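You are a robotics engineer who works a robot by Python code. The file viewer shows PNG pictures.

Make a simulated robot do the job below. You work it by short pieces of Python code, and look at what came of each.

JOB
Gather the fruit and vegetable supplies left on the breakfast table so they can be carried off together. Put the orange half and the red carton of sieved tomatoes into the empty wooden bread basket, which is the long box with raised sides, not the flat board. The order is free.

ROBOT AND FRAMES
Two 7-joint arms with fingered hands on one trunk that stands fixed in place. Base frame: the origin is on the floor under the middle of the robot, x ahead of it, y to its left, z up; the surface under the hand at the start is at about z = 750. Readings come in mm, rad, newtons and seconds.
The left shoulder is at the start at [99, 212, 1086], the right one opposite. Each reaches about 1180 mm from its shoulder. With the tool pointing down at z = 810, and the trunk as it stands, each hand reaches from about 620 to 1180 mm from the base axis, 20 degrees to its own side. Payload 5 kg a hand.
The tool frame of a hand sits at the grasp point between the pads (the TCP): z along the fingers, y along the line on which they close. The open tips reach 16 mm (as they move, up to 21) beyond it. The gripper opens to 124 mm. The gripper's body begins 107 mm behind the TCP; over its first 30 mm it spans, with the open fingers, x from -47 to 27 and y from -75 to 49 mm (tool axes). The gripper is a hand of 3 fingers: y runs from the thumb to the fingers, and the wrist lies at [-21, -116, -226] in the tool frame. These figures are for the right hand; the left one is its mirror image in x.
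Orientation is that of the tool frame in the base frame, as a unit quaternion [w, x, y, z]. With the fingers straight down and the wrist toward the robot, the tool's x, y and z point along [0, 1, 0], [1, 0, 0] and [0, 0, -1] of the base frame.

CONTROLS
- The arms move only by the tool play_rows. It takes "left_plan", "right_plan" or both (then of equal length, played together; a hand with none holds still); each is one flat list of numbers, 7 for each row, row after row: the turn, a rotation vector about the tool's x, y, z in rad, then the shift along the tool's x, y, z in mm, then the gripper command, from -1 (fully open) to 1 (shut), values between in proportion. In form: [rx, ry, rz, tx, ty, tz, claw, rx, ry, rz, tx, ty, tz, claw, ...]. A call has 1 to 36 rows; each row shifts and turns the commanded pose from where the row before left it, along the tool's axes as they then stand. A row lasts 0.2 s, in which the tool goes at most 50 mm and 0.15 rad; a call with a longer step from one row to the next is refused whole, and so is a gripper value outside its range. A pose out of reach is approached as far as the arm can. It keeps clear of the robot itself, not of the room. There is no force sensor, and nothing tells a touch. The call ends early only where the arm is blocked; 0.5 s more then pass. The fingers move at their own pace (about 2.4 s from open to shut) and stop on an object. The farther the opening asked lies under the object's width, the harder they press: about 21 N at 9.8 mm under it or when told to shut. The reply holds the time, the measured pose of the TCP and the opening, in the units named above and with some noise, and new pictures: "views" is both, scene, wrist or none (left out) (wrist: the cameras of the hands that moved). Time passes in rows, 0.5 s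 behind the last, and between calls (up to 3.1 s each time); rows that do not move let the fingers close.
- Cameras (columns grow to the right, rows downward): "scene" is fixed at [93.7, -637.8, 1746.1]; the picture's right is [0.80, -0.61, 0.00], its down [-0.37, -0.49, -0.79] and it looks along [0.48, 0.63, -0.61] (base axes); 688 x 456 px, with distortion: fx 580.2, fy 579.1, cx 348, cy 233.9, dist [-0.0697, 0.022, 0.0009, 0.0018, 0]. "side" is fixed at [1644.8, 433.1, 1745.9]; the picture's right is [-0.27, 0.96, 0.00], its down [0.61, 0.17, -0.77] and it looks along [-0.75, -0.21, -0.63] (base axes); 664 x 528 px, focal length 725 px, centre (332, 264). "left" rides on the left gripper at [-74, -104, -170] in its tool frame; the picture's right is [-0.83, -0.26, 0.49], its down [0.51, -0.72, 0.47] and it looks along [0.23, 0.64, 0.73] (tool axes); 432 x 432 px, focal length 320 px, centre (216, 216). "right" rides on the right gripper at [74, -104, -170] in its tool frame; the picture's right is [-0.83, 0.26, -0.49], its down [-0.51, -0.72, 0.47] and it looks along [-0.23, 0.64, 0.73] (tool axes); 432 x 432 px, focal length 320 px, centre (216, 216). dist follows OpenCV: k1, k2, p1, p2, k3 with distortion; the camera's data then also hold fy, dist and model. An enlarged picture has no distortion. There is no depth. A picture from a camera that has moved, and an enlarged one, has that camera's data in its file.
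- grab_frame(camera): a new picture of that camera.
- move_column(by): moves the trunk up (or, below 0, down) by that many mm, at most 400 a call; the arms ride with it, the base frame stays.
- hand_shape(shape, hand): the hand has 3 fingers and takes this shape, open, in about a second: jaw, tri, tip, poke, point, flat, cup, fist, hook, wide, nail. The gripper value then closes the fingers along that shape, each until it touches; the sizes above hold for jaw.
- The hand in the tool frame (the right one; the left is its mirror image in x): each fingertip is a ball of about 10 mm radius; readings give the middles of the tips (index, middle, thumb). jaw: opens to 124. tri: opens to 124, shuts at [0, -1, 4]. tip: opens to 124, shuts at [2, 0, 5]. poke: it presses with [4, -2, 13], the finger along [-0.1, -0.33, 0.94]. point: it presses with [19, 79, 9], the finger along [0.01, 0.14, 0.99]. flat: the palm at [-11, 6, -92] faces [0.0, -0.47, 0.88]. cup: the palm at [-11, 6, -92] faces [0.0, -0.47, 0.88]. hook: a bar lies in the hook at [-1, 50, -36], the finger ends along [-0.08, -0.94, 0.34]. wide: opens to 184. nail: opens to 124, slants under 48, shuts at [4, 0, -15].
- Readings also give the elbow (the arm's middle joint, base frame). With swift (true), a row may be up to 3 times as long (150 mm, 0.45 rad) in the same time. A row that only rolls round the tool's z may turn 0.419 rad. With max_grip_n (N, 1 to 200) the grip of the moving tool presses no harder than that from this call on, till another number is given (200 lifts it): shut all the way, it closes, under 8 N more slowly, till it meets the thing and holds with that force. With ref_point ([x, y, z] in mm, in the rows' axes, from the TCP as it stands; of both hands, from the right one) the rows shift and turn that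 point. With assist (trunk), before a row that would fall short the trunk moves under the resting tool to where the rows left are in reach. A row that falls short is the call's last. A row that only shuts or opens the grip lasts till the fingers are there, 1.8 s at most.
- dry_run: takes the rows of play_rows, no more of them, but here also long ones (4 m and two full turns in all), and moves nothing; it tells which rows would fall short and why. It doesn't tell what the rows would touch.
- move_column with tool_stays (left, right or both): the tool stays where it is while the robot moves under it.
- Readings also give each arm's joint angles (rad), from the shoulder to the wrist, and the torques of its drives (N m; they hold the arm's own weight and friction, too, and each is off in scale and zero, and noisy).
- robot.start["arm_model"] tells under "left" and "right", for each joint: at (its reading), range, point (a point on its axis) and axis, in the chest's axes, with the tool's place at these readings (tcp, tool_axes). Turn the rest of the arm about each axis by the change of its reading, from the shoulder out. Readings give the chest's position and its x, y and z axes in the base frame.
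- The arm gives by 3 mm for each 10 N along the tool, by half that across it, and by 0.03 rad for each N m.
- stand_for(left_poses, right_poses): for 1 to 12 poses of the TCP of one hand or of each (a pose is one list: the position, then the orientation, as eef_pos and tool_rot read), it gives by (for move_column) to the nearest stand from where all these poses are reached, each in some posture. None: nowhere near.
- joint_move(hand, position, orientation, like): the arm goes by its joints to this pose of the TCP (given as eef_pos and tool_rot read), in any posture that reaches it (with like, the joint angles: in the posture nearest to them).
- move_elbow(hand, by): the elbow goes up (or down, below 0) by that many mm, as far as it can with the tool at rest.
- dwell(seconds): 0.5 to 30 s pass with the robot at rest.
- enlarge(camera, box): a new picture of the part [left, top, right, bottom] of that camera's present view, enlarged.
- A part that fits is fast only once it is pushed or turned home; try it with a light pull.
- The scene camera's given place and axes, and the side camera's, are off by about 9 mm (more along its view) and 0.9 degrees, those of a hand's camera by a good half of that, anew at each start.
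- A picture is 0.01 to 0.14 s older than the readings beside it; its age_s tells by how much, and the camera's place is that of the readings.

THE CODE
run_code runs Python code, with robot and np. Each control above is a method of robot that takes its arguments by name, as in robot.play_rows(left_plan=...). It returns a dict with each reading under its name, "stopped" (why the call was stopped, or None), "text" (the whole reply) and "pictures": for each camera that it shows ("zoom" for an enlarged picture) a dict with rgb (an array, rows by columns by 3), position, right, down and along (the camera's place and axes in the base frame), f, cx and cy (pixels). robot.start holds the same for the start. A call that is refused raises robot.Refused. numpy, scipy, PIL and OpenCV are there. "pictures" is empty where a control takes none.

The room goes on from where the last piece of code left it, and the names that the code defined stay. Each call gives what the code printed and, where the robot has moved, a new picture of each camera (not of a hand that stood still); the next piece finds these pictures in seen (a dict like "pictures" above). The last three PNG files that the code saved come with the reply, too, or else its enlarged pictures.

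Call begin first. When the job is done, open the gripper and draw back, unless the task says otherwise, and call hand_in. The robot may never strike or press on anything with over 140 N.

Request:
begin()

```text
The code runs in /workdir/runs/start0.
t: 0.0
left_eef_pos: [502.9, 433.1, 1053.5]
left_tool_rot: [0.001, 0.707, 0.707, 0.0]
left_grip_width: 123.4
left_shape: jaw
left_fingertips: [[-8.9, 71.7, 4.2], [15.9, 70.8, 4.7], [0.1, -71.7, 2.5]]
left_joint angles: [0.627, 1.349, 0.702, 2.346, 1.471, -1.721, 0.63]
left_joint torques: [15.33, 31.74, 11.91, -4.02, -0.34, 1.21, 0.38]
left_elbow: [127.4, 683.0, 1004.1]
right_eef_pos: [599.3, -49.5, 1087.3]
right_tool_rot: [0.0, 0.708, 0.707, 0.001]
right_grip_width: 123.6
right_shape: jaw
right_fingertips: [[9.3, 71.5, 3.5], [-15.1, 71.0, 4.6], [0.0, -71.5, 2.0]]
right_joint angles: [2.21, 0.618, -0.986, 2.238, -1.892, 2.007, -1.745]
right_joint torques: [32.23, 0.02, 15.71, -4.11, -1.54, -0.35, -0.1]
right_elbow: [506.6, -464.9, 1108.7]
trunk travel left (down, up): [-275.0, 288.0]
chest position: [83.2, 0.8, 1097.9]
chest axes: [[0.8074, 0.0, -0.59], [0.0, 1.0, 0.0], [0.59, 0.0, 0.8074]]
at 0 s; pictures: scene, right, left, side
```

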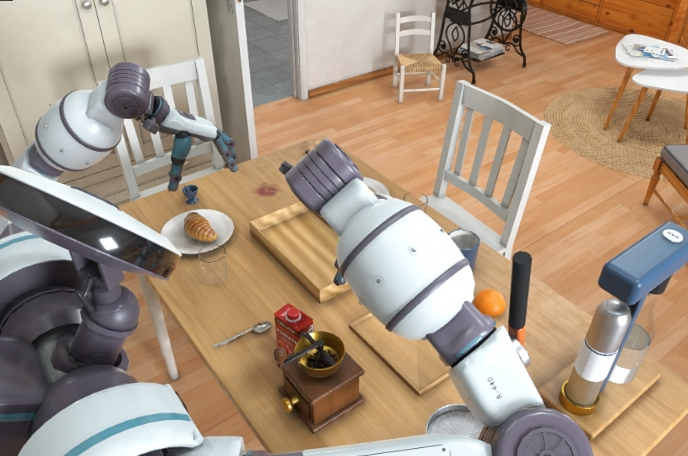

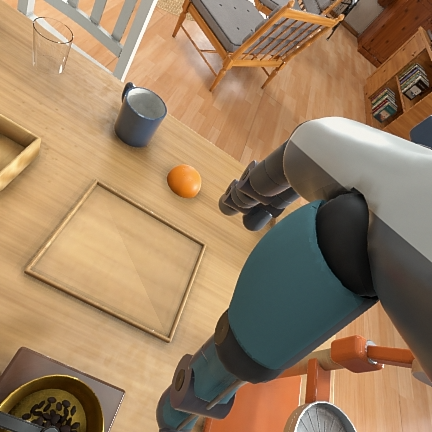

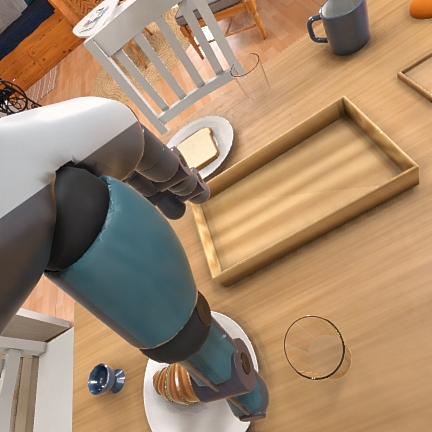

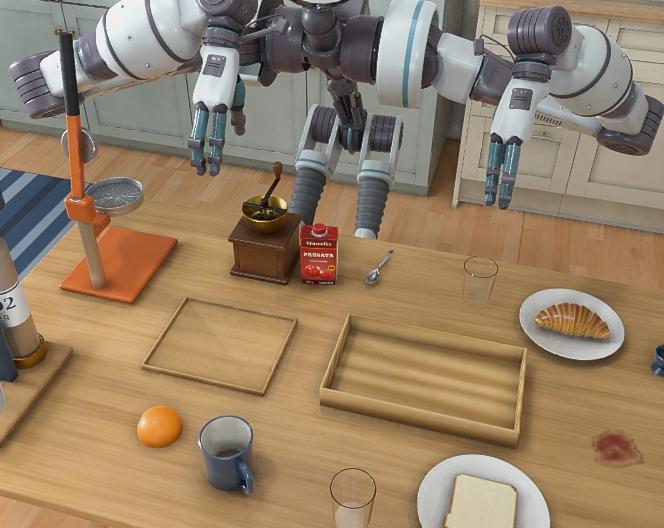

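```python
import numpy as np, json
from PIL import Image
print(robot.start.keys())
print(robot.start['arm_model'])
for k,v in robot.start['pictures'].items():
    print(k,{a:(b if a!='rgb' else b.shape) for a,b in v.items()})
r=robot.enlarge(camera='side',box=[210,150,410,310]); Image.fromarray(r['pictures']['zoom']['rgb']).save('a.png')
print({a:(b if a!='rgb' else b.shape) for a,b in r['pictures']['zoom'].items()})
r=robot.enlarge(camera='scene',box=[230,270,410,440]); Image.fromarray(r['pictures']['zoom']['rgb']).save('b.png')
r=robot.enlarge(camera='side',box=[110,380,280,510]); Image.fromarray(r['pictures']['zoom']['rgb']).save('c.png')
```

```text
dict_keys(['stopped', 'text', 't', 'left_eef_pos', 'left_tool_rot', 'left_grip_width', 'left_shape', 'left_fingertips', 'left_joint angles', 'left_joint torques', 'left_elbow', 'right_eef_pos', 'right_tool_rot', 'right_grip_width', 'right_shape', 'right_fingertips', 'right_joint angles', 'right_joint torques', 'right_elbow', 'trunk travel left (down, up)', 'chest position', 'chest axes', 'pictures', 'arm_model'])
{'left': {'at': [0.62622, 1.35001, 0.70092, 2.34642, 1.47201, -1.72037, 0.62971], 'range': [[-1.15192, 2.96706], [-0.40143, 2.56563], [-2.56563, 2.56563], [0.03491, 2.51327], [-2.86234, 2.86234], [-2.00713, 2.00713], [-3.00197, 3.00197]], 'point': [[20.0, 127.9, 0.0], [20.0, 211.7, 0.0], [38.4, 351.8, -25.5], [90.4, 683.6, -50.5], [112.5, 629.9, 83.2], [139.2, 455.0, 325.9], [191.8, 455.0, 309.9]], 'axis': [[0.0, -1.0, 0.0], [0.8102, 0.0, 0.5862], [-0.1284, -0.9757, 0.1775], [0.9596, -0.1674, -0.2261], [-0.0888, 0.5823, -0.8081], [-0.171, -0.8082, -0.5636], [-0.9571, 0.0003, 0.2899]], 'slides': [False, False, False, False, False, False, False], 'tcp': [365.7, 433.6, 212.1], 'tool_axes': [[0.0003, 1.0, 0.0], [0.8075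, -0.0003, 0.5899], [0.5899, -0.0002, -0.8075]]}, 'right': {'at': [2.20924, 0.6182, -0.98541, 2.23838, -1.89211, 2.00765, -1.74603], 'range': [[-1.15192, 2.96706], [-0.40143, 2.56563], [-2.56563, 2.56563], [0.03491, 2.51327], [-2.86234, 2.86234], [-2.00713, 2.00713], [-3.00197, 3.00197]], 'point': [[20.0, -128.0, 0.0], [20.0, -211.7, 0.0], [113.9, -294.9, 69.7], [335.2, -464.6, 258.6], [304.2, -339.7, 327.3], [196.4, -71.8, 409.5], [249.0, -71.8, 393.6]], 'axis': [[0.0, -1.0, 0.0], [0.5959, 0.0, -0.803], [0.6544, -0.5795, 0.4857], [-0.7538, -0.4502, 0.4785], [-0.3591, 0.8922, 0.2738], [-0.284, 0.175, -0.9427], [0.9575, -0.0004, -0.2885]], 'slides': [False, False, False, False, False, False, False], 'tcp': [423.1, -50.5, 296.0], 'tool_axes': [[0.0005, 1.0, 0.0005], [0.8066, -0.0007, 0.5911], [0.5911, 0.0001, -0.8066]]}}
scene {'position': array([  93.7, -637.8, 1746.1]), 'right': array([ 0.795 , -0.6065,  0.    ]), 'down': array([-0.372 , -0.4876, -0.7899]), 'along': array([ 0.4791,  0.628 , -0.6132]), 'f': 580.2, 'cx': 348.0, 'cy': 233.9, 'fy': 579.1, 'dist': array([-0.0697,  0.022 ,  0.0009,  0.0018,  0.    ]), 'model': 'radial', 'age_s': 0.113, 'rgb': (456, 688, 3)}
right {'position': array([ 494.9,   24.6, 1256.5]), 'right': array([ 0.2612, -0.8304,  0.4923]), 'down': array([-0.722 , -0.5065, -0.4712]), 'along': array([ 0.6406, -0.2323, -0.7318]), 'f': 319.7, 'cx': 216.0, 'cy': 216.0, 'age_s': 0.116, 'rgb': (432, 432, 3)}
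left {'position': array([ 399.3,  360.9, 1223.2]), 'right': array([-0.2618, -0.8303, -0.4919]), 'down': array([-0.7213,  0.507 , -0.472 ]), 'along': array([ 0.6413,  0.2312, -0.7317]), 'f': 319.7, 'cx': 216.0, 'cy': 216.0, 'age_s': 0.115, 'rgb': (432, 432, 3)}
side {'position': array([1644.8,  433.1, 1745.9]), 'right': array([-0.2707,  0.9627,  0.    ]), 'down': array([ 0.6088,  0.1711, -0.7747]), 'along': array([-0.7458, -0.2097, -0.6324]), 'f': 725.3, 'cx': 332.0, 'cy': 264.0, 'age_s': 0.108, 'rgb': (528, 664, 3)}
{'position': array([1644.8,  433.1, 1745.9]), 'right': array([-0.2707,  0.9627,  0.    ]), 'down': array([ 0.6088,  0.1711, -0.7747]), 'along': array([-0.7458, -0.2097, -0.6324]), 'f': 2393.6, 'cx': 404.6, 'cy': 376.2, 'age_s': 0.108, 'rgb': (528, 664, 3)}
at 0 s; pictures: a.png, b.png, c.png
```

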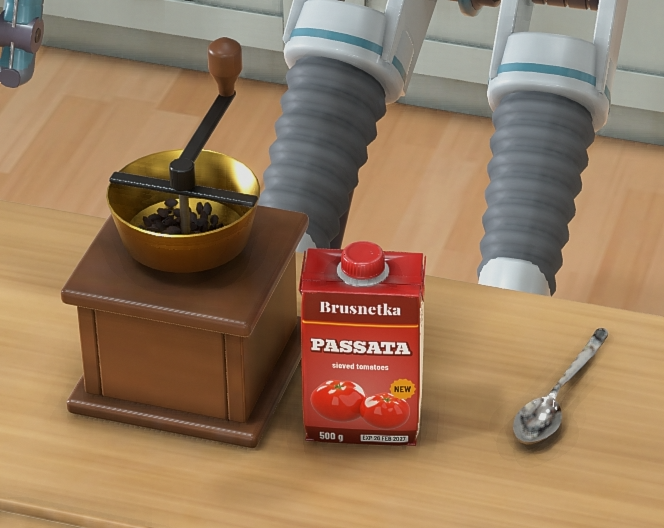

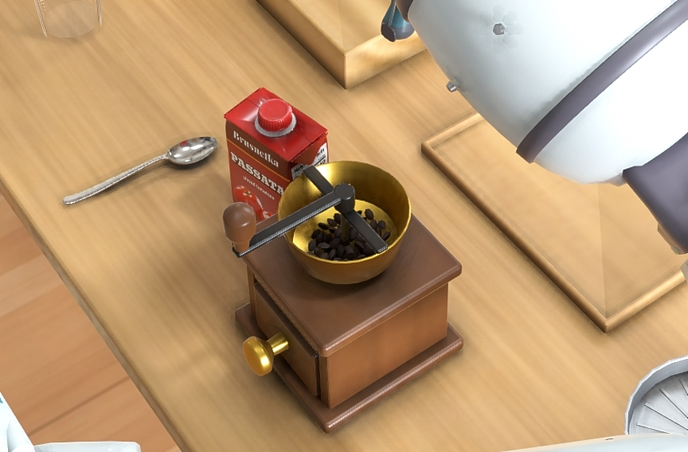

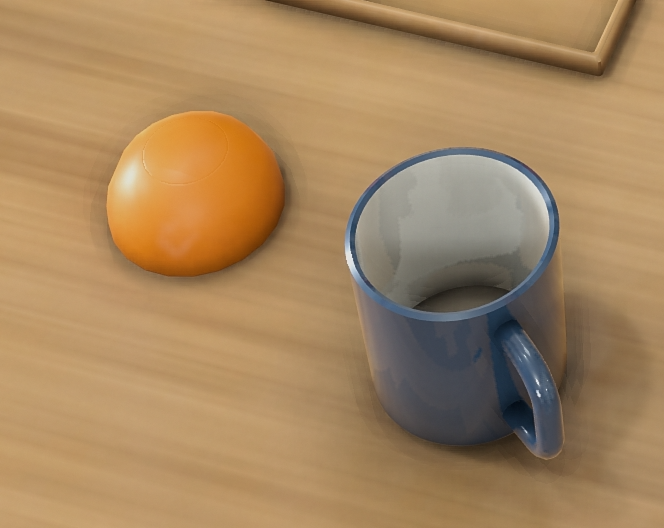

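```python
import cv2
from scipy.spatial.transform import Rotation as Rot
np.set_printoptions(precision=1,suppress=True)
def ray(p,u,v):
    if 'dist' in p and p.get('dist') is not None:
        K=np.array([[p['f'],0,p['cx']],[0,p.get('fy',p['f']),p['cy']],[0,0,1]])
        x,y=cv2.undistortPoints(np.array([[[u,v]]],float),K,np.array(p['dist'])).ravel()
    else:
        x=(u-p['cx'])/p['f'];y=(v-p['cy'])/p['f']
    d=np.array(p['right'])*x+np.array(p['down'])*y+np.array(p['along'])
    return np.array(p['position'],float),d/np.linalg.norm(d)
def onz(p,u,v,z):
    o,d=ray(p,u,v);return o+d*(z-o[2])/d[2]
def tri(*obs):
    A=np.zeros((3,3));b=np.zeros(3);rs=[]
    for p,u,v in obs:
        o,d=ray(p,u,v);M=np.eye(3)-np.outer(d,d);A+=M;b+=M@o;rs.append((o,M))
    X=np.linalg.solve(A,b)
    return X,np.array([np.linalg.norm(M@(X-o)) for o,M in rs])
def proj(p,X):
    X=np.atleast_2d(np.array(X,float))-p['position']
    x=X@p['right'];y=X@p['down'];z=X@p['along']
    x=x/z;y=y/z
    if 'dist' in p and p.get('dist') is not None:
        k1,k2,p1,p2,k3=p['dist'];r2=x*x+y*y;k=1+k1*r2+k2*r2*r2+k3*r2**3
        x,y=x*k+2*p1*x*y+p2*(r2+2*x*x),y*k+p1*(r2+2*y*y)+2*p2*x*y
    return np.stack([p['f']*x+p['cx'],p.get('fy',p['f'])*y+p['cy']],1)
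P0=robot.start['pictures']
sc,sd,L0,R0=P0['scene'],P0['side'],P0['left'],P0['right']
print('orange',tri((sc,489,302),(sd,159.5,426),(R0,184,181)))
print('cap',tri((sc,292.5,313),(sd,319.5,228)))
print('tray corner a',tri((R0,97,181),(sd,264,394)))
print('tray corner b',tri((R0,25,270),(sd,297,320),(sc,350,325)))
print('tray corner c',tri((R0,169,341),(sd,186,297),(sc,418,393)))
print('tray corner d',tri((R0,206,243),(sd,142,367)))
print('basket near right top',tri((L0,418,167),(sd,350,314),(sc,320,290)))
print('basket far right top',tri((L0,344,97),(sd,320,389),(R0,40,138)))
print('basket near left top',tri((L0,215,279),(sd,527,348),(sc,250,222)))
print('basket far left top',onz(sd,519,431,795))
print('spoon end',tri((sc,214,346),(sd,391,251)))
for n,(u,v) in dict(mug=(226,438),glass=(480,266),glass2=(353,487)).items(): print(n,onz(sd,u,v,845))
```

```text
orange (array([974.5, -47.8, 757.3]), array([ 1.5, 10. ,  8.7]))
cap (array([517.1,  96.1, 883. ]), array([6.8, 6.8]))
tray corner a (array([858.4,  94.5, 756. ]), array([7.2, 7.2]))
tray corner b (array([661.4,  96.2, 758.2]), array([ 9.3, 10.9,  1.7]))
tray corner c (array([ 659.4, -140.7,  755.6]), array([ 8.8, 12.4,  4.1]))
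tray corner d (array([ 861.6, -141.6,  756.2]), array([7.6, 7.6]))
basket near right top (array([655.4, 196.9, 795.9]), array([2.1, 6.5, 6.8]))
basket far right top (array([850.9, 197.6, 796.2]), array([ 3.4,  8.9, 10.3]))
basket near left top (array([655.5, 530.4, 798.5]), array([2.7, 8.5, 6.8]))
basket far left top [852.7 524.5 795. ]
spoon end (array([384.2, 223.4, 753.4]), array([9.9, 9.9]))
mug [1028.    92.5  845. ]
glass [509.9 414.9 845. ]
glass2 [1058.6  299.4  845. ]
at 0 s; pictures: none, as the robot has not moved
```

```python
print('lever top',tri((sc,522,257),(sd,65,35)))
print('lever mid',tri((sc,517,326),(sd,73,114)))
print('grinder knob',tri((sc,279,353),(sd,278,166)))
print('grinder hub',tri((sc,320,342),(sd,265,201)))
print('soda bottle base',tri((sc,578,398),(sd,30,355)))
print('soda top', onz(sc,673,236,1150),onz(sc,625,265,1150))
def q_of(Rm):
    x,y,z,w=Rot.from_matrix(Rm).as_quat();return [w,x,y,z]
def R_of(q): return Rot.from_quat([q[1],q[2],q[3],q[0]]).as_matrix()
Rdown=np.array([[0,1,0],[1,0,0],[0,0,-1]],float).T
def Rt(yaw=0,pitch=0,roll=0):
    # yaw about base z; pitch about tool x ; roll about tool y (degrees)
    return Rot.from_euler('z',yaw,degrees=True).as_matrix()@Rdown@Rot.from_euler('x',pitch,degrees=True).as_matrix()@Rot.from_euler('y',roll,degrees=True).as_matrix()
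for h in ['left','right']:
  for p,Rm in [([517,96,850],Rt()),([517,96,950],Rt()),([975,-48,765],Rt()),([975,-48,765],Rt(-30)),([750,420,850],Rt()),([750,280,775],Rt())]:
    try:
        r=robot.stand_for(**{h+'_poses':[list(p)+q_of(Rm)]}); print(h,p,r['text'])
    except Exception as e: print(h,p,e)
r=robot.enlarge(camera='side',box=[0,0,300,330]); Image.fromarray(r['pictures']['zoom']['rgb']).save('a.png')
r=robot.enlarge(camera='scene',box=[400,180,688,456]); Image.fromarray(r['pictures']['zoom']['rgb']).save('b.png')
```

```text
lever top (array([ 614.7, -324.4, 1269.7]), array([1.6, 1.6]))
lever mid (array([ 636.6, -330.3, 1132.2]), array([2.1, 2.1]))
grinder knob (array([412.9, -25.5, 945.5]), array([6., 6.]))
grinder hub (array([501.3, -24.7, 914.6]), array([5.5, 5.5]))
soda bottle base (array([ 899. , -354.3,  769.1]), array([1.3, 1.3]))
soda top [ 994.8 -366.2 1150. ] [ 860.  -357.6 1150. ]
left [517, 96, 850] by: 200.0
left [517, 96, 950] by: -200.0
left [975, -48, 765] by: -200.0
left [975, -48, 765] by: -200.0
left [750, 420, 850] by: 0.0
left [750, 280, 775] by: 0.0
right [517, 96, 850] by: 0.0
right [517, 96, 950] by: 0.0
right [975, -48, 765] by: -200.0
right [975, -48, 765] by: -200.0
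right [750, 420, 850] by: -100.0
right [750, 280, 775] by: 0.0
at 0 s; pictures: scene, side, a.png, b.png
```

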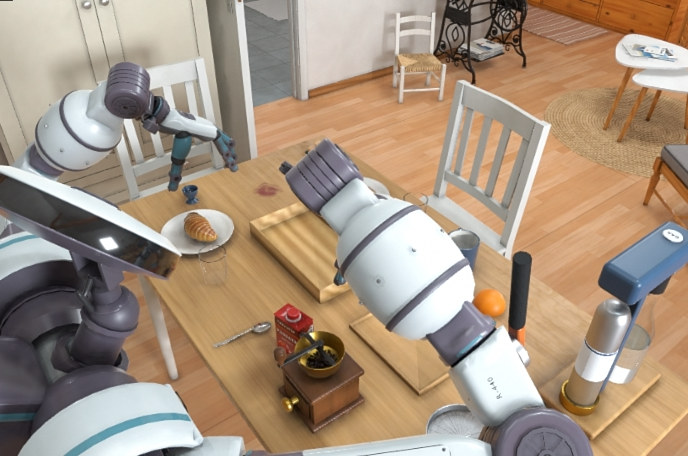

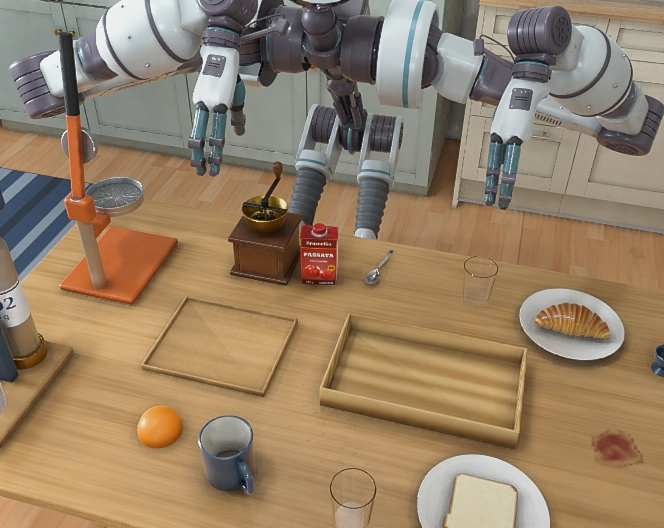

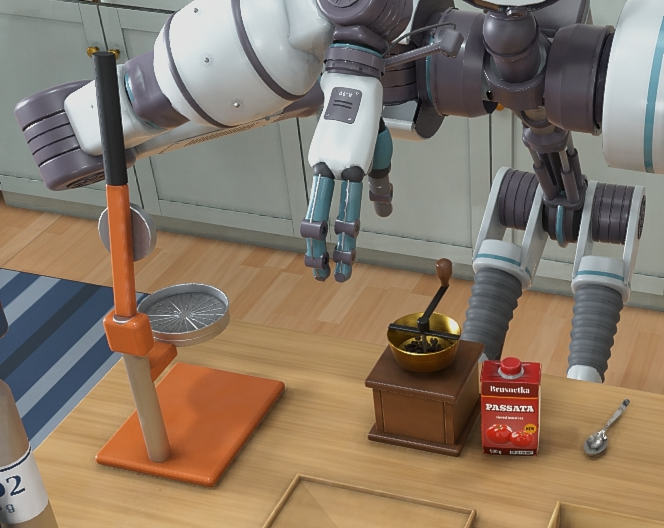

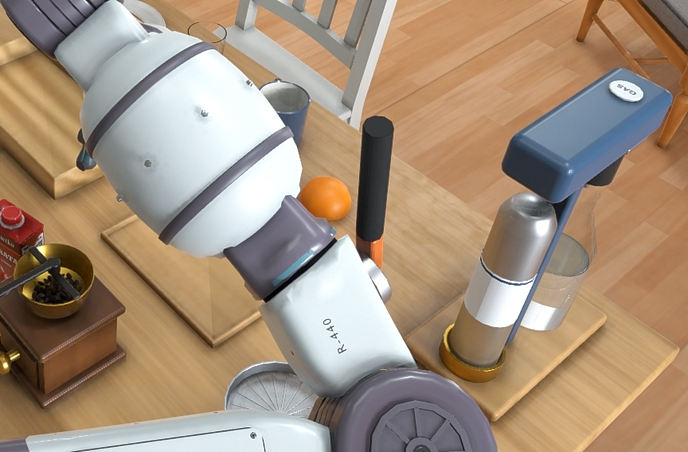

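```python
S={k:v for k,v in robot.start.items()}
GR={'left':-1.0,'right':-1.0}
def pose(h): return np.array(S[h+'_eef_pos'],float),R_of(S[h+'_tool_rot'])
def upd(r):
    for k,v in r.items():
        if k!='pictures': S[k]=v
    return r
def rows_to(p0,R0_,p1,R1,g,step=30,rstep=0.1,n=None):
    p1=np.array(p1,float)
    rv=Rot.from_matrix(R0_.T@R1).as_rotvec()
    if n is None: n=int(max(1,np.ceil(np.linalg.norm(p1-p0)/step),np.ceil(np.linalg.norm(rv)/rstep)))
    rows=[];Rc=R0_.copy();d=(p1-p0)/n
    for i in range(n):
        rows.append(list(rv/n)+list(Rc.T@d)+[g]);Rc=Rc@Rot.from_rotvec(rv/n).as_matrix()
    return rows
def plan(h,wps,g=None,step=30,rstep=0.1):
    p,Rm=pose(h);rows=[]
    g=GR[h] if g is None else g
    for w in wps:
        p1=np.array(w[0],float);R1=Rm if w[1] is None else w[1]
        rows+=rows_to(p,Rm,p1,R1,g,step,rstep);p,Rm=p1,R1
    return rows
def flat(rows): return [float(x) for r in rows for x in r]
def dry(h,wps,step=50,rstep=0.15):
    rows=plan(h,wps,step=step-0.1,rstep=rstep-0.001)
    r=robot.dry_run(**{h+'_plan':flat(rows)});print(len(rows),r['text']);return r
def show(h):
    p,Rm=pose(h)
    print(h,'pos',p,'z',np.round(Rm[:,2],3).tolist(),'y',np.round(Rm[:,1],3).tolist(),'w',S[h+'_grip_width'],'elbow',S[h+'_elbow'],'\n q',S[h+'_joint angles'],'tau',S[h+'_joint torques'],'chest',S['chest position'],'stopped',S['stopped'])
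def go(h,wps,g=None,step=30,rstep=0.1,**kw):
    if g is not None: GR[h]=g
    rows=plan(h,wps,None,step,rstep)
    for i in range(0,len(rows),36):
        r=upd(robot.play_rows(**{h+'_plan':flat(rows[i:i+36])},**kw))
        if r['stopped']: print('STOP',r['text']);break
    show(h);return r
r=dry('right',[([480,-150,1120],Rt())])
print(r.keys())
r=dry('right',[([450,-250,1150],Rt(30))])
r=dry('left',[([650,300,1053],Rt()),([975,-48,950],Rt(-20)),([975,-48,765],Rt(-20))])
r=dry('left',[([517,150,1000],Rt()),([517,96,950],Rt()),([517,96,850],Rt())])
r=dry('left',[([517,150,1000],Rt(0,20)),([517,96,950],Rt(0,20)),([517,96,850],Rt(0,20))])
r=dry('left',[([517,150,1000],Rt(0,-20)),([517,96,950],Rt(0,-20)),([517,96,850],Rt(0,-20))])
print(Rt(0,20).round(2).tolist())
```

```text
4 every row is in reach
right fingertips at the last pose, as now bent (base frame): [[551.0, -142.0, 1116.0], [552.0, -167.0, 1115.0], [408.0, -151.0, 1118.0]]
dict_keys(['stopped', 'text', 'every row is in reach', 'right fingertips at the last pose, as now bent (base frame)', 'pictures'])
6 every row is in reach
right fingertips at the last pose, as now bent (base frame): [[507.0, -208.0, 1146.0], [520.0, -229.0, 1145.0], [387.0, -287.0, 1149.0]]
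18 every row is in reach
left fingertips at the last pose, as now bent (base frame): [[1038.0, -80.0, 760.0], [1047.0, -57.0, 759.0], [907.0, -23.0, 762.0]]
11 left hand would fall short: row 4, 5, 6, 7, 8, 9, 10, 11 (row 4: joint 4 at its end (1 is at the shoulder); short by 46.0 mm and 0.0 rad; the last pose is in reach with the trunk moved by 150.0 mm; with assist the robot looks for a place from which the rows are in reach)
left fingertips at the last pose, as now bent (base frame): [[588.0, 87.0, 846.0], [588.0, 112.0, 845.0], [445.0, 97.0, 848.0]]
11 every row is in reach
left fingertips at the last pose, as now bent (base frame): [[582.0, 87.0, 821.0], [582.0, 112.0, 821.0], [449.0, 97.0, 873.0]]
11 left hand would fall short: row 2, 3, 4, 5, 6, 7, 8, 9, 10, 11 (row 2: joint 4 at its end (1 is at the shoulder); short by 11.0 mm and 0.017 rad; the last pose is in reach with the trunk moved by 200.0 mm; with assist the robot looks for a place from which the rows are in reach)
left fingertips at the last pose, as now bent (base frame): [[585.0, 87.0, 870.0], [585.0, 112.0, 869.0], [450.0, 97.0, 823.0]]
[[0.0, 0.94, -0.34], [1.0, 0.0, 0.0], [0.0, -0.34, -0.94]]
at 0 s; pictures: scene, side
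```

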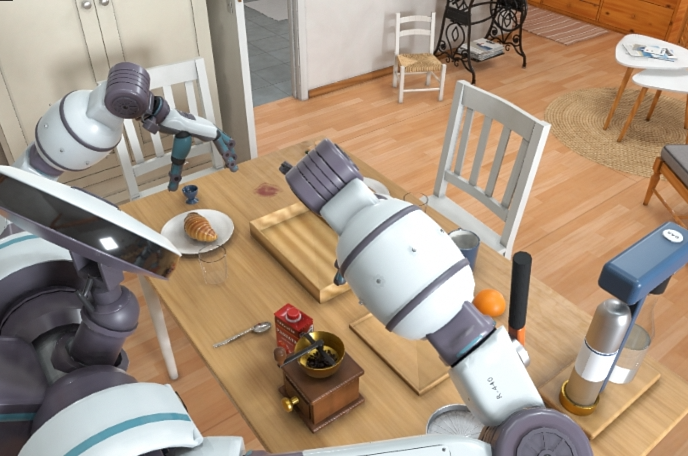

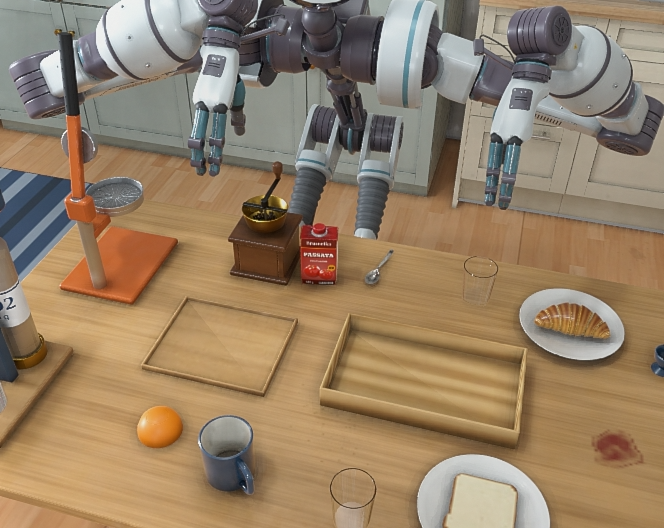

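```python
r=go('right',[([530,-80,1120],Rt())],step=20)
r=go('right',[([450,-170,1150],Rt())],step=20)
```

```text
right pos [ 529.1  -80.7 1119.1] z [0.0, 0.0, -1.0] y [1.0, -0.001, 0.0] w 123.8 elbow [435.8, -526.5, 1217.3] 
 q [2.538, 0.785, -1.187, 2.354, -1.616, 1.838, -1.62] tau [28.02, -1.93, 13.79, -9.27, -1.36, 0.05, -0.31] chest [82.6, 0.1, 1098.7] stopped None
right pos [ 450.1 -168.6 1152.7] z [0.001, 0.001, -1.0] y [1.0, -0.001, 0.001] w 123.8 elbow [349.7, -600.4, 1214.0] 
 q [2.604, 1.016, -1.026, 2.466, -1.388, 1.878, -1.698] tau [22.06, -6.3, 9.92, -11.49, -1.41, -0.01, -0.24] chest [82.7, 0.4, 1098.5] stopped None
at 4 s; pictures: scene, right, side
```

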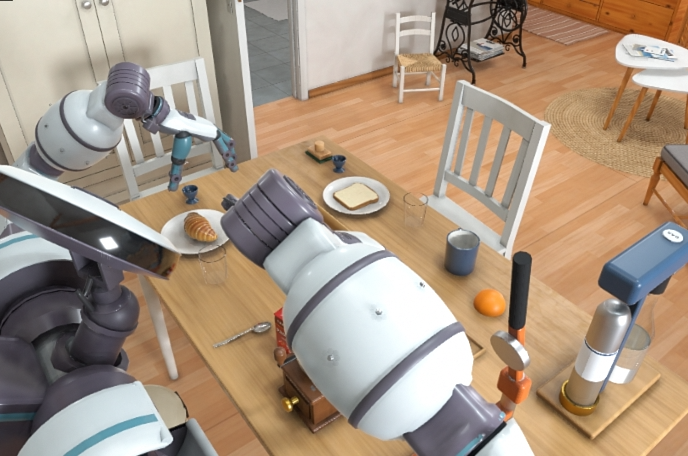

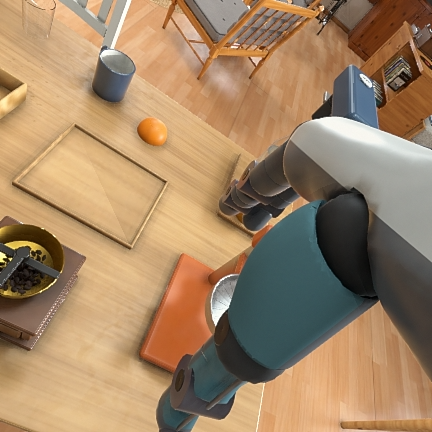

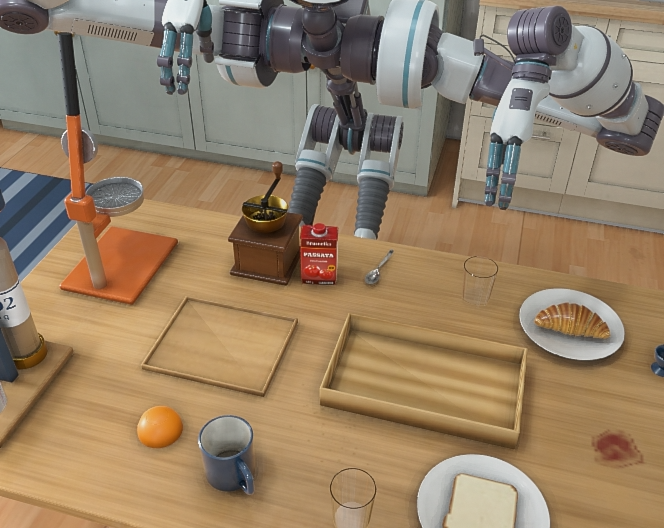

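```python
VIEWS=[('L0',L0)]
def snap(name,cam='left'):
    r=robot.grab_frame(camera=cam);p=r['pictures'][cam];VIEWS.append((name,p));Image.fromarray(p['rgb']).save(name+'.png');return p
r=go('left',[([650,330,1050],Rt())])
L1=snap('L1')
r=go('left',[([780,150,1030],Rt(-20))])
L2=snap('L2')
r=go('left',[([900,-10,980],Rt(-20))])
L3=snap('L3')
```

```text
left pos [ 649.9  327.3 1051.5] z [0.001, -0.001, -1.0] y [1.0, 0.0, 0.001] w 123.7 elbow [200.5, 635.2, 1289.2] 
 q [0.316, 2.016, 0.565, 2.168, 1.539, -1.07, 0.922] tau [24.02, 24.69, 14.85, -8.06, -0.57, 0.99, 0.4] chest [82.7, -0.4, 1098.6] stopped None
left pos [ 777.   152.4 1027.8] z [0.003, 0.002, -1.0] y [0.941, -0.339, 0.002] w 123.7 elbow [366.9, 509.9, 1348.7] 
 q [-0.094, 2.407, 0.82, 1.883, 1.689, -0.777, 0.719] tau [37.73, 11.52, 15.18, -9.29, -0.24, 1.17, 0.4] chest [82.5, 1.0, 1097.6] stopped None
left pos [872.7  30.9 992.2] z [-0.006, -0.002, -1.0] y [0.937, -0.348, -0.005] w 123.7 elbow [508.4, 447.3, 1181.5] 
 q [-0.719, 2.559, 1.524, 1.59, 1.347, -1.138, 0.731] tau [48.61, 2.93, 18.61, -3.52, -0.26, 1.21, 0.34] chest [82.5, 0.3, 1100.6] stopped None
at 11 s; pictures: scene, left, side, L1.png, L2.png, L3.png
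```

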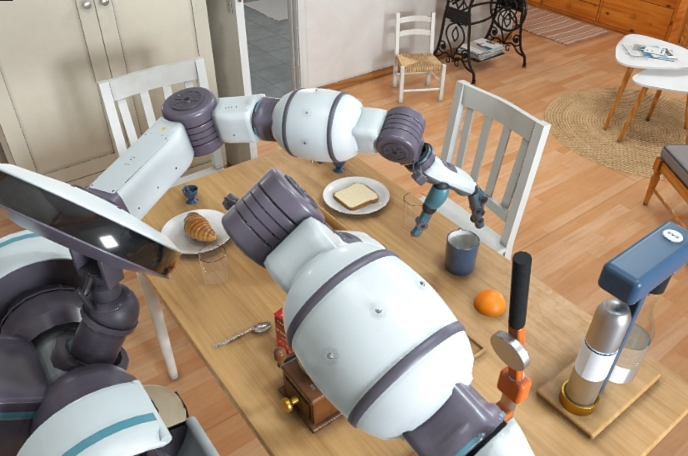

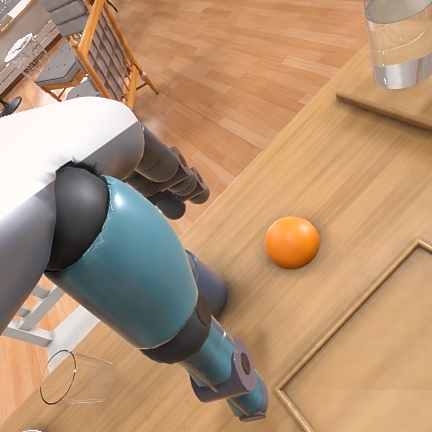

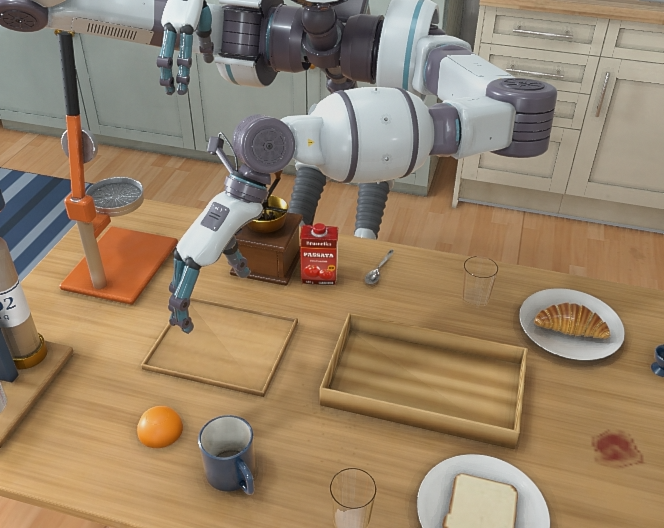

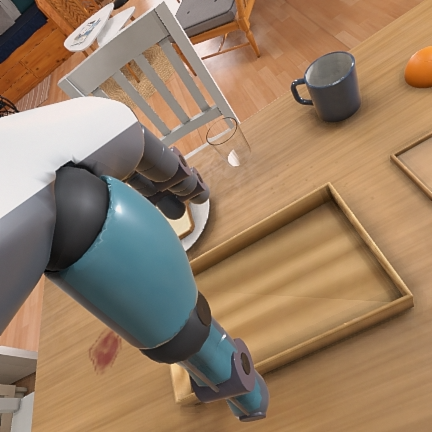

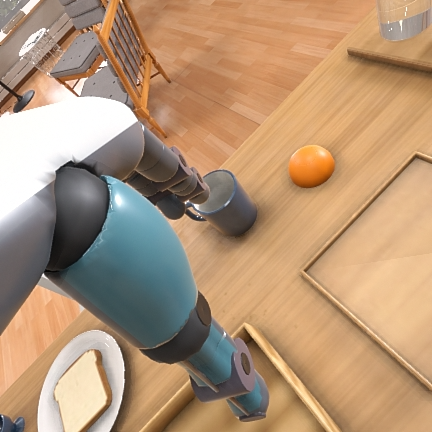

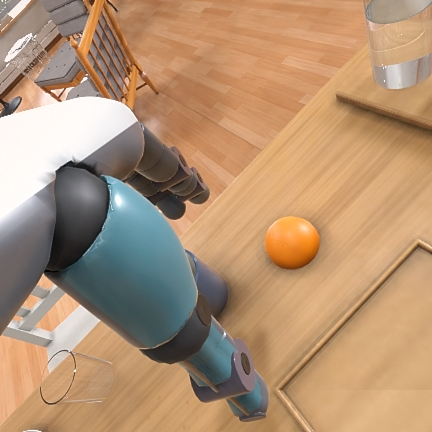

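```python
print(r['text'])
AM=robot.start['arm_model']
def fk(h,q,chest=None,axes=None):
    m=AM[h];T=np.eye(4);pts=[]
    for i in range(7):
        a=np.array(m['axis'][i]);a=a/np.linalg.norm(a);p=np.array(m['point'][i])
        pts.append((T@np.r_[p,1])[:3])
        Rm=Rot.from_rotvec(a*(q[i]-m['at'][i])).as_matrix();Ti=np.eye(4);Ti[:3,:3]=Rm;Ti[:3,3]=p-Rm@p;T=T@Ti
    tcp=(T@np.r_[m['tcp'],1])[:3];Rm=T[:3,:3]@np.array(m['tool_axes']).T
    c=np.array(S['chest position'] if chest is None else chest);A=np.array(S['chest axes'] if axes is None else axes).T
    return c+A@tcp,A@Rm,np.array([c+A@p for p in pts])
print(fk('left',S['left_joint angles']))
from scipy.optimize import least_squares
def ik(h,p,Rm,q0,w=0.5,chest=None,axes=None,margin=0.03):
    rg=np.array(AM[h]['range']);q0=np.array(q0,float)
    def f(q):
        pp,RR,_=fk(h,q,chest,axes)
        return np.r_[pp-p,300*Rot.from_matrix(RR@Rm.T).as_rotvec(),w*(q-q0)]
    s=least_squares(f,np.clip(q0,rg[:,0]+margin+1e-3,rg[:,1]-margin-1e-3),bounds=(rg[:,0]+margin,rg[:,1]-margin))
    return s.x,np.linalg.norm(s.fun[:6]),fk(h,s.x,chest,axes)[2]
for yaw in [-45,-30,-20,0,20]:
  for z in [765,900]:
    q,e,pts=ik('left',np.array([975,-48,z]),Rt(yaw),S['left_joint angles'])
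    print(yaw,z,np.round(q,2).tolist(),round(e,1),pts[3],pts[5])
```

```text
t: 11.3
left_eef_pos: [872.7, 30.9, 992.2]
left_tool_rot: [-0.001, 0.821, 0.571, -0.003]
left_grip_width: 123.7
left_shape: jaw
left_fingertips: [[-8.9, 71.7, 4.2], [16.4, 71.3, 4.3], [0.1, -71.7, 2.5]]
left_joint angles: [-0.719, 2.559, 1.524, 1.59, 1.347, -1.138, 0.731]
left_joint torques: [48.61, 2.93, 18.61, -3.52, -0.26, 1.21, 0.34]
left_elbow: [508.4, 447.3, 1181.5]
left hand out of reach, approached as far as the arm can: row 6 (row 6: joint 2 at its end (1 is at the shoulder); short by 21.0 mm and 0.0 rad)
right_eef_pos: [449.6, -170.4, 1152.4]
right_tool_rot: [0.0, 0.708, 0.707, 0.001]
right_grip_width: 123.8
right_shape: jaw
right_fingertips: [[9.3, 71.5, 3.5], [-15.1, 71.0, 4.6], [0.0, -71.5, 2.0]]
right_joint angles: [2.616, 1.023, -1.047, 2.468, -1.388, 1.868, -1.7]
right_joint torques: [20.86, -7.64, 11.12, -12.53, -1.48, -0.1, -0.25]
right_elbow: [343.6, -603.1, 1216.3]
left joints allow a turn about the tool's z of: [0.524, 0.0]
trunk travel left (down, up): [-275.0, 288.0]
chest position: [82.5, 0.3, 1100.6]
chest axes: [[0.8085, -0.0001, -0.5885], [0.0, 1.0, -0.0002], [0.5885, 0.0001, 0.8085]]
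(array([872.3,  30.6, 992.8]), array([[ 0.3,  0.9, -0. ],
       [ 0.9, -0.3, -0. ],
       [-0. , -0. , -1. ]]), array([[  98.7,  128.2, 1088.8],
       [  98.7,  212. , 1088.8],
       [ 215.6,  291. , 1115.3],
       [ 507.9,  445.3, 1179.7],
       [ 612.5,  345.1, 1196.7],
       [ 771.9,   91.5, 1218.4],
       [ 802.7,   79.9, 1174.4]]))
-45 765 [-1.1, 2.54, 1.57, 1.48, 1.32, -0.65, 0.18] 106.6 [ 507.3  454.9 1024.1] [815.2 140.1 975.4]
-45 900 [-0.93, 2.54, 1.57, 1.49, 1.46, -0.75, 0.17] 101.0 [ 512.4  455.  1094.6] [ 820.5  136.6 1099.1]
-30 765 [-1.1, 2.54, 1.57, 1.52, 1.08, -0.71, 0.59] 106.2 [ 507.1  454.9 1022.6] [800.6 126.5 975.1]
-30 900 [-0.93, 2.54, 1.57, 1.54, 1.24, -0.81, 0.55] 100.7 [ 512.3  455.  1094.7] [ 805.1  122.4 1099.1]
-20 765 [-1.1, 2.54, 1.57, 1.55, 0.95, -0.78, 0.83] 109.8 [ 506.9  454.9 1021.8] [790.9 118.  975.3]
-20 900 [-0.93, 2.54, 1.57, 1.57, 1.13, -0.87, 0.78] 104.4 [ 512.3  455.  1094.9] [ 794.9  113.6 1099.1]
0 765 [-1.11, 2.54, 1.57, 1.6, 0.8, -0.94, 1.22] 125.0 [ 506.8  454.9 1021. ] [773.5 103.8 976.9]
0 900 [-0.93, 2.54, 1.57, 1.62, 0.97, -1.03, 1.17] 120.0 [ 512.3  455.  1095.4] [ 776.5   99.2 1099.7]
20 765 [-1.1, 2.54, 1.57, 1.64, 0.75, -1.11, 1.54] 148.4 [ 507.   454.9 1022.1] [761.   94.3 980.8]
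20 900 [-0.92, 2.54, 1.57, 1.66, 0.91, -1.19, 1.49] 143.9 [ 512.3  455.  1096.9] [ 763.1   89.7 1101.9]
at 11 s; pictures: none, as the robot has not moved
```

```python
q0=[2.2,0.5,-1.3,1.5,1.3,-1.2,0.8]
for name,p,yaw in [('or',[975,-48,765],-45),('or',[975,-48,765],-20),('or',[975,-48,765],0),('or',[975,-48,900],-20),('bask',[750,280,775],-20),('bask',[750,280,900],0),('mid',[700,330,1050],0),('mid',[620,400,1050],0),('mid',[503,433,1053],0)]:
    q,e,pts=ik('left',np.array(p),Rt(yaw),q0)
    print(name,p,yaw,np.round(q,2).tolist(),round(e,1),pts[3],pts[5])
print(robot.start['left_joint angles'])
```

```text
or [975, -48, 765] -45 [1.98, 0.3, -1.37, 1.05, 1.36, -0.94, -0.07] 0.0 [556.6 318.6 993.4] [908.2  49.  990.5]
or [975, -48, 765] -20 [2.03, 0.31, -1.5, 1.17, 1.05, -0.98, 0.63] 0.0 [ 559.4  323.2 1014.3] [873.5  11.6 990.5]
or [975, -48, 765] 0 [2.05, 0.27, -1.53, 1.19, 0.89, -1.15, 1.06] 0.0 [ 564.7  303.  1020. ] [859.2 -26.7 990.5]
or [975, -48, 900] -20 [2.17, 0.31, -1.44, 1.2, 1.16, -1.12, 0.59] 0.0 [ 564.6  326.2 1081.1] [ 873.5   11.6 1125.5]
bask [750, 280, 775] -20 [1.95, 1.15, -1.46, 1.96, 1.09, -0.94, 0.59] 0.0 [ 319.8  634.5 1036.2] [ 648.5  339.6 1000.5]
bask [750, 280, 900] 0 [2.1, 1.12, -1.37, 2.04, 1.07, -1.3, 0.96] 0.0 [ 338.6  627.2 1072.9] [ 634.2  301.3 1125.5]
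mid [700, 330, 1050] 0 [2.29, 1.21, -1.24, 2.05, 1.31, -1.48, 0.82] 0.0 [ 295.9  648.4 1117.7] [ 584.2  351.3 1275.5]
mid [620, 400, 1050] 0 [2.29, 1.45, -1.2, 2.17, 1.41, -1.45, 0.72] 0.0 [ 187.6  683.  1109.4] [ 504.2  421.3 1275.5]
mid [503, 433, 1053] 0 [2.35, 1.72, -1.18, 2.35, 1.55, -1.45, 0.65] 0.0 [  59.2  690.1 1096.4] [ 387.2  454.3 1278.5]
[0.627, 1.349, 0.702, 2.346, 1.471, -1.721, 0.63]
at 11 s; pictures: none, as the robot has not moved
```

```python
def go(h,wps,g=None,step=30,rstep=0.1,**kw):
    if g is not None: GR[h]=g
    rows=plan(h,wps,None,step,rstep)
    for i in range(0,len(rows),36):
        r=upd(robot.play_rows(**{h+'_plan':flat(rows[i:i+36])},**kw))
        ex=[l for l in r['text'].split('\n') if ('reach' in l or 'block' in l or 'short' in l or 'back' in l)]
        if ex: print('NOTE',ex)
        if r['stopped'] or ex: print('STOP',r['stopped']);break
    show(h);return r
r=go('left',[([780,170,1050],Rt(-10)),([620,400,1080],Rt())])
qa=np.array(S['left_joint angles'])
qb,e,pts=ik('left',np.array([680,350,1080]),Rt(),[2.3,1.2,-1.3,2.05,1.3,-1.45,0.8])
print(np.round(qb,2).tolist(),e)
for s in np.linspace(0,1,9):
    p,Rm,pts=fk('left',qa+(qb-qa)*s);print(p,pts[3],pts[5])
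```

```text
left pos [ 619.4  398.6 1083.3] z [0.004, 0.001, -1.0] y [1.0, 0.006, 0.004] w 123.7 elbow [188.7, 681.4, 1134.4] 
 q [-0.403, 1.71, 1.545, 2.142, 1.478, -1.463, 0.719] tau [22.96, 16.41, 15.37, -5.35, -0.41, 1.03, 0.36] chest [83.4, -0.2, 1095.1] stopped None
[2.37, 1.25, -1.24, 2.05, 1.38, -1.52, 0.78] 0.0001252717205790396
[ 618.  399. 1083.] [ 187.7  680.3 1134.5] [ 501.1  419.6 1308. ]
[ 607.2  440.9 1083.1] [ 155.9  685.6 1131. ] [ 488.4  452.1 1307.7]
[ 599.3  470.4 1074.1] [ 135.   689.1 1112.1] [ 479.6  482.  1298.3]
[ 599.4  481.4 1059.4] [ 131.   690.2 1085.5] [ 479.7  501.2 1283. ]
[ 609.9  472.2 1045.6] [ 145.6  688.5 1060.8] [ 490.8  503.9 1268.2]
[ 628.2  446.  1039. ] [ 175.6  683.9 1047.3] [ 510.9  488.1 1260.8]
[ 649.1  409.9 1043. ] [ 214.   676.4 1052.2] [ 534.1  456.2 1265.2]
[ 667.3  374.2 1057.3] [ 251.1  666.7 1078.5] [ 553.5  414.2 1281.2]
[ 680.  350. 1080.] [ 276.4  655.6 1124.7] [ 564.2  371.3 1305.5]
at 16 s; pictures: scene, left, side
```

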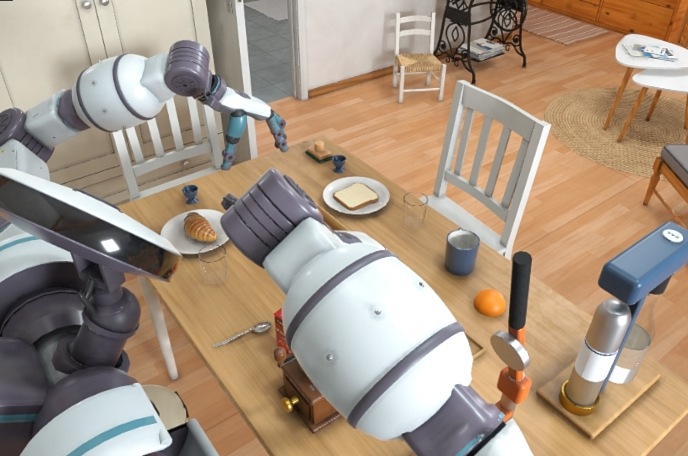

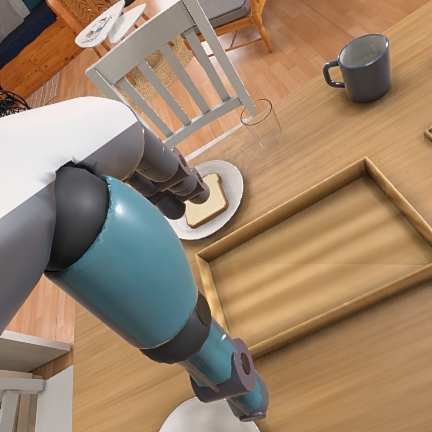

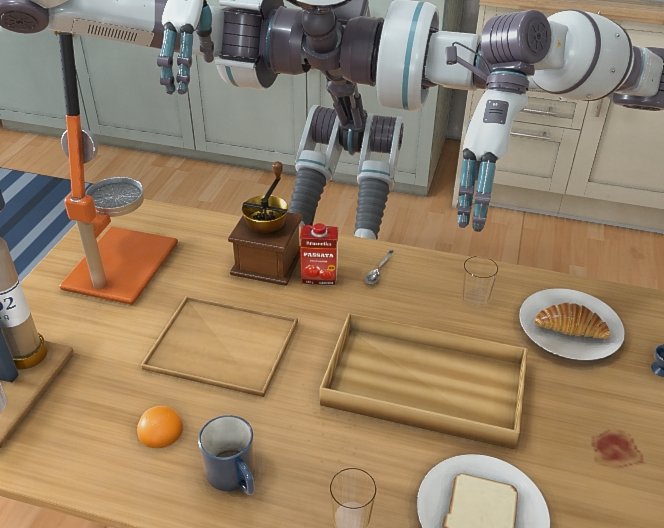

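```python
L4=snap('L4')
r=upd(robot.joint_move(hand='left',position=[680,350,1080],orientation=q_of(Rt()),like=[float(x) for x in qb]))
show('left')
dry('left',[([780,150,1030],Rt(-20)),([950,-30,950],Rt(-20)),([975,-48,765],Rt(-20))])
```

```text
left pos [ 680.2  350.8 1080.7] z [-0.001, -0.004, -1.0] y [1.0, -0.003, -0.001] w 123.8 elbow [275.4, 653.1, 1117.3] 
 q [2.238, 1.248, -1.124, 2.058, 1.354, -1.538, 0.773] tau [29.84, -0.07, 16.32, -3.65, -0.41, 1.0, 0.33] chest [80.2, -0.1, 1105.2] stopped None
15 every row is in reach
left fingertips at the last pose, as now bent (base frame): [[1040.0, -79.0, 759.0], [1050.0, -56.0, 759.0], [909.0, -22.0, 762.0]]
at 25 s; pictures: scene, left, side, L4.png
```

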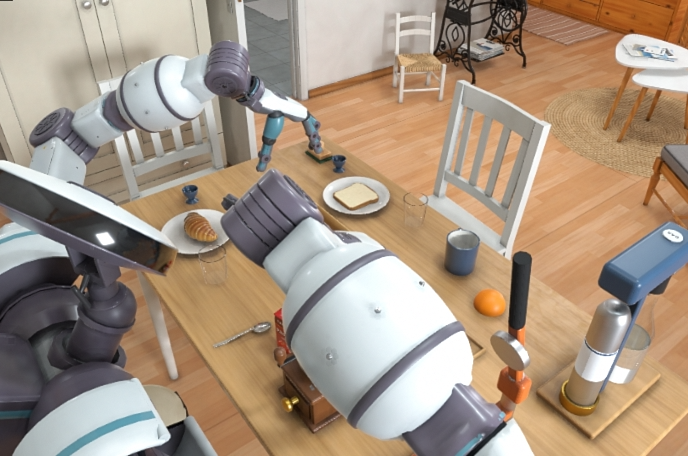

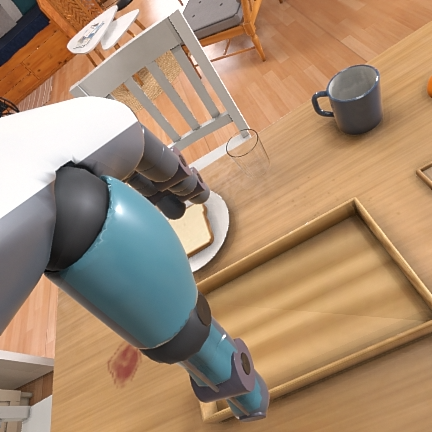

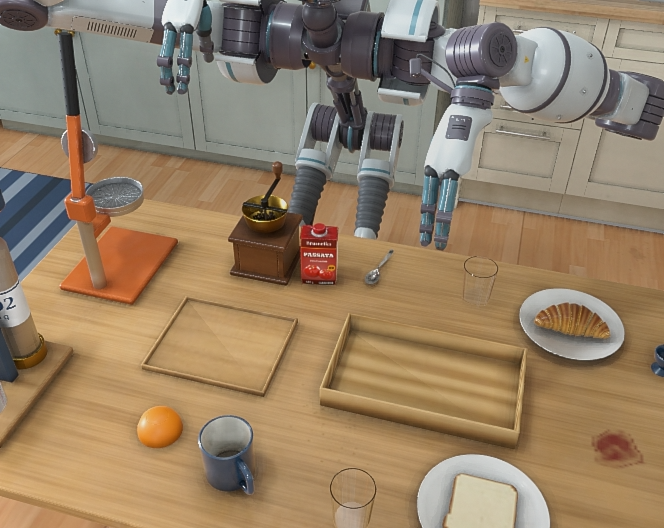

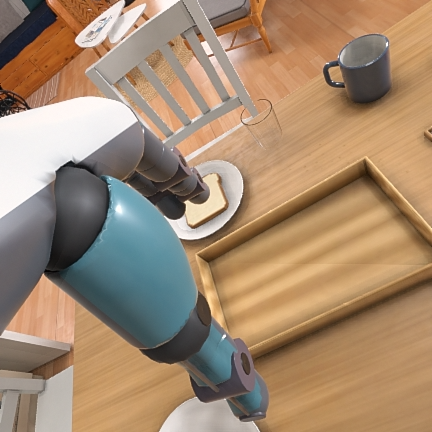

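```python
r=go('left',[([780,150,1030],Rt(-20)),([880,-10,960],Rt(-50))])
L5=snap('L5')
r=go('left',[([900,-50,940],Rt(10))])
L6=snap('L6')
r=go('left',[([965,-45,890],Rt(-20))])
L7=snap('L7')
```

```text
left pos [882.6 -12.4 955.8] z [-0.001, 0.004, -1.0] y [0.646, -0.763, -0.004] w 123.8 elbow [537.6, 406.0, 1059.9] 
 q [2.108, 0.485, -1.222, 1.436, 1.412, -1.22, 0.051] tau [50.41, 2.34, 17.91, 1.86, 0.37, 1.4, 0.39] chest [83.0, -0.4, 1099.9] stopped None
left pos [897.7 -46.4 942.3] z [0.004, 0.002, -1.0] y [0.986, 0.169, 0.004] w 123.8 elbow [564.6, 331.9, 1085.7] 
 q [2.187, 0.328, -1.375, 1.468, 0.913, -1.564, 1.248] tau [51.3, 1.02, 18.16, 0.14, -0.84, 0.53, 0.41] chest [83.2, 0.9, 1096.5] stopped None
left pos [965.4 -45.8 890.4] z [0.0, 0.0, -1.0] y [0.941, -0.339, 0.0] w 123.8 elbow [564.0, 330.3, 1052.8] 
 q [2.115, 0.326, -1.346, 1.241, 1.082, -1.18, 0.588] tau [54.28, 0.95, 16.84, 2.63, -0.16, 1.14, 0.46] chest [82.8, -0.1, 1096.4] stopped None
at 33 s; pictures: scene, left, side, L5.png, L6.png, L7.png
```

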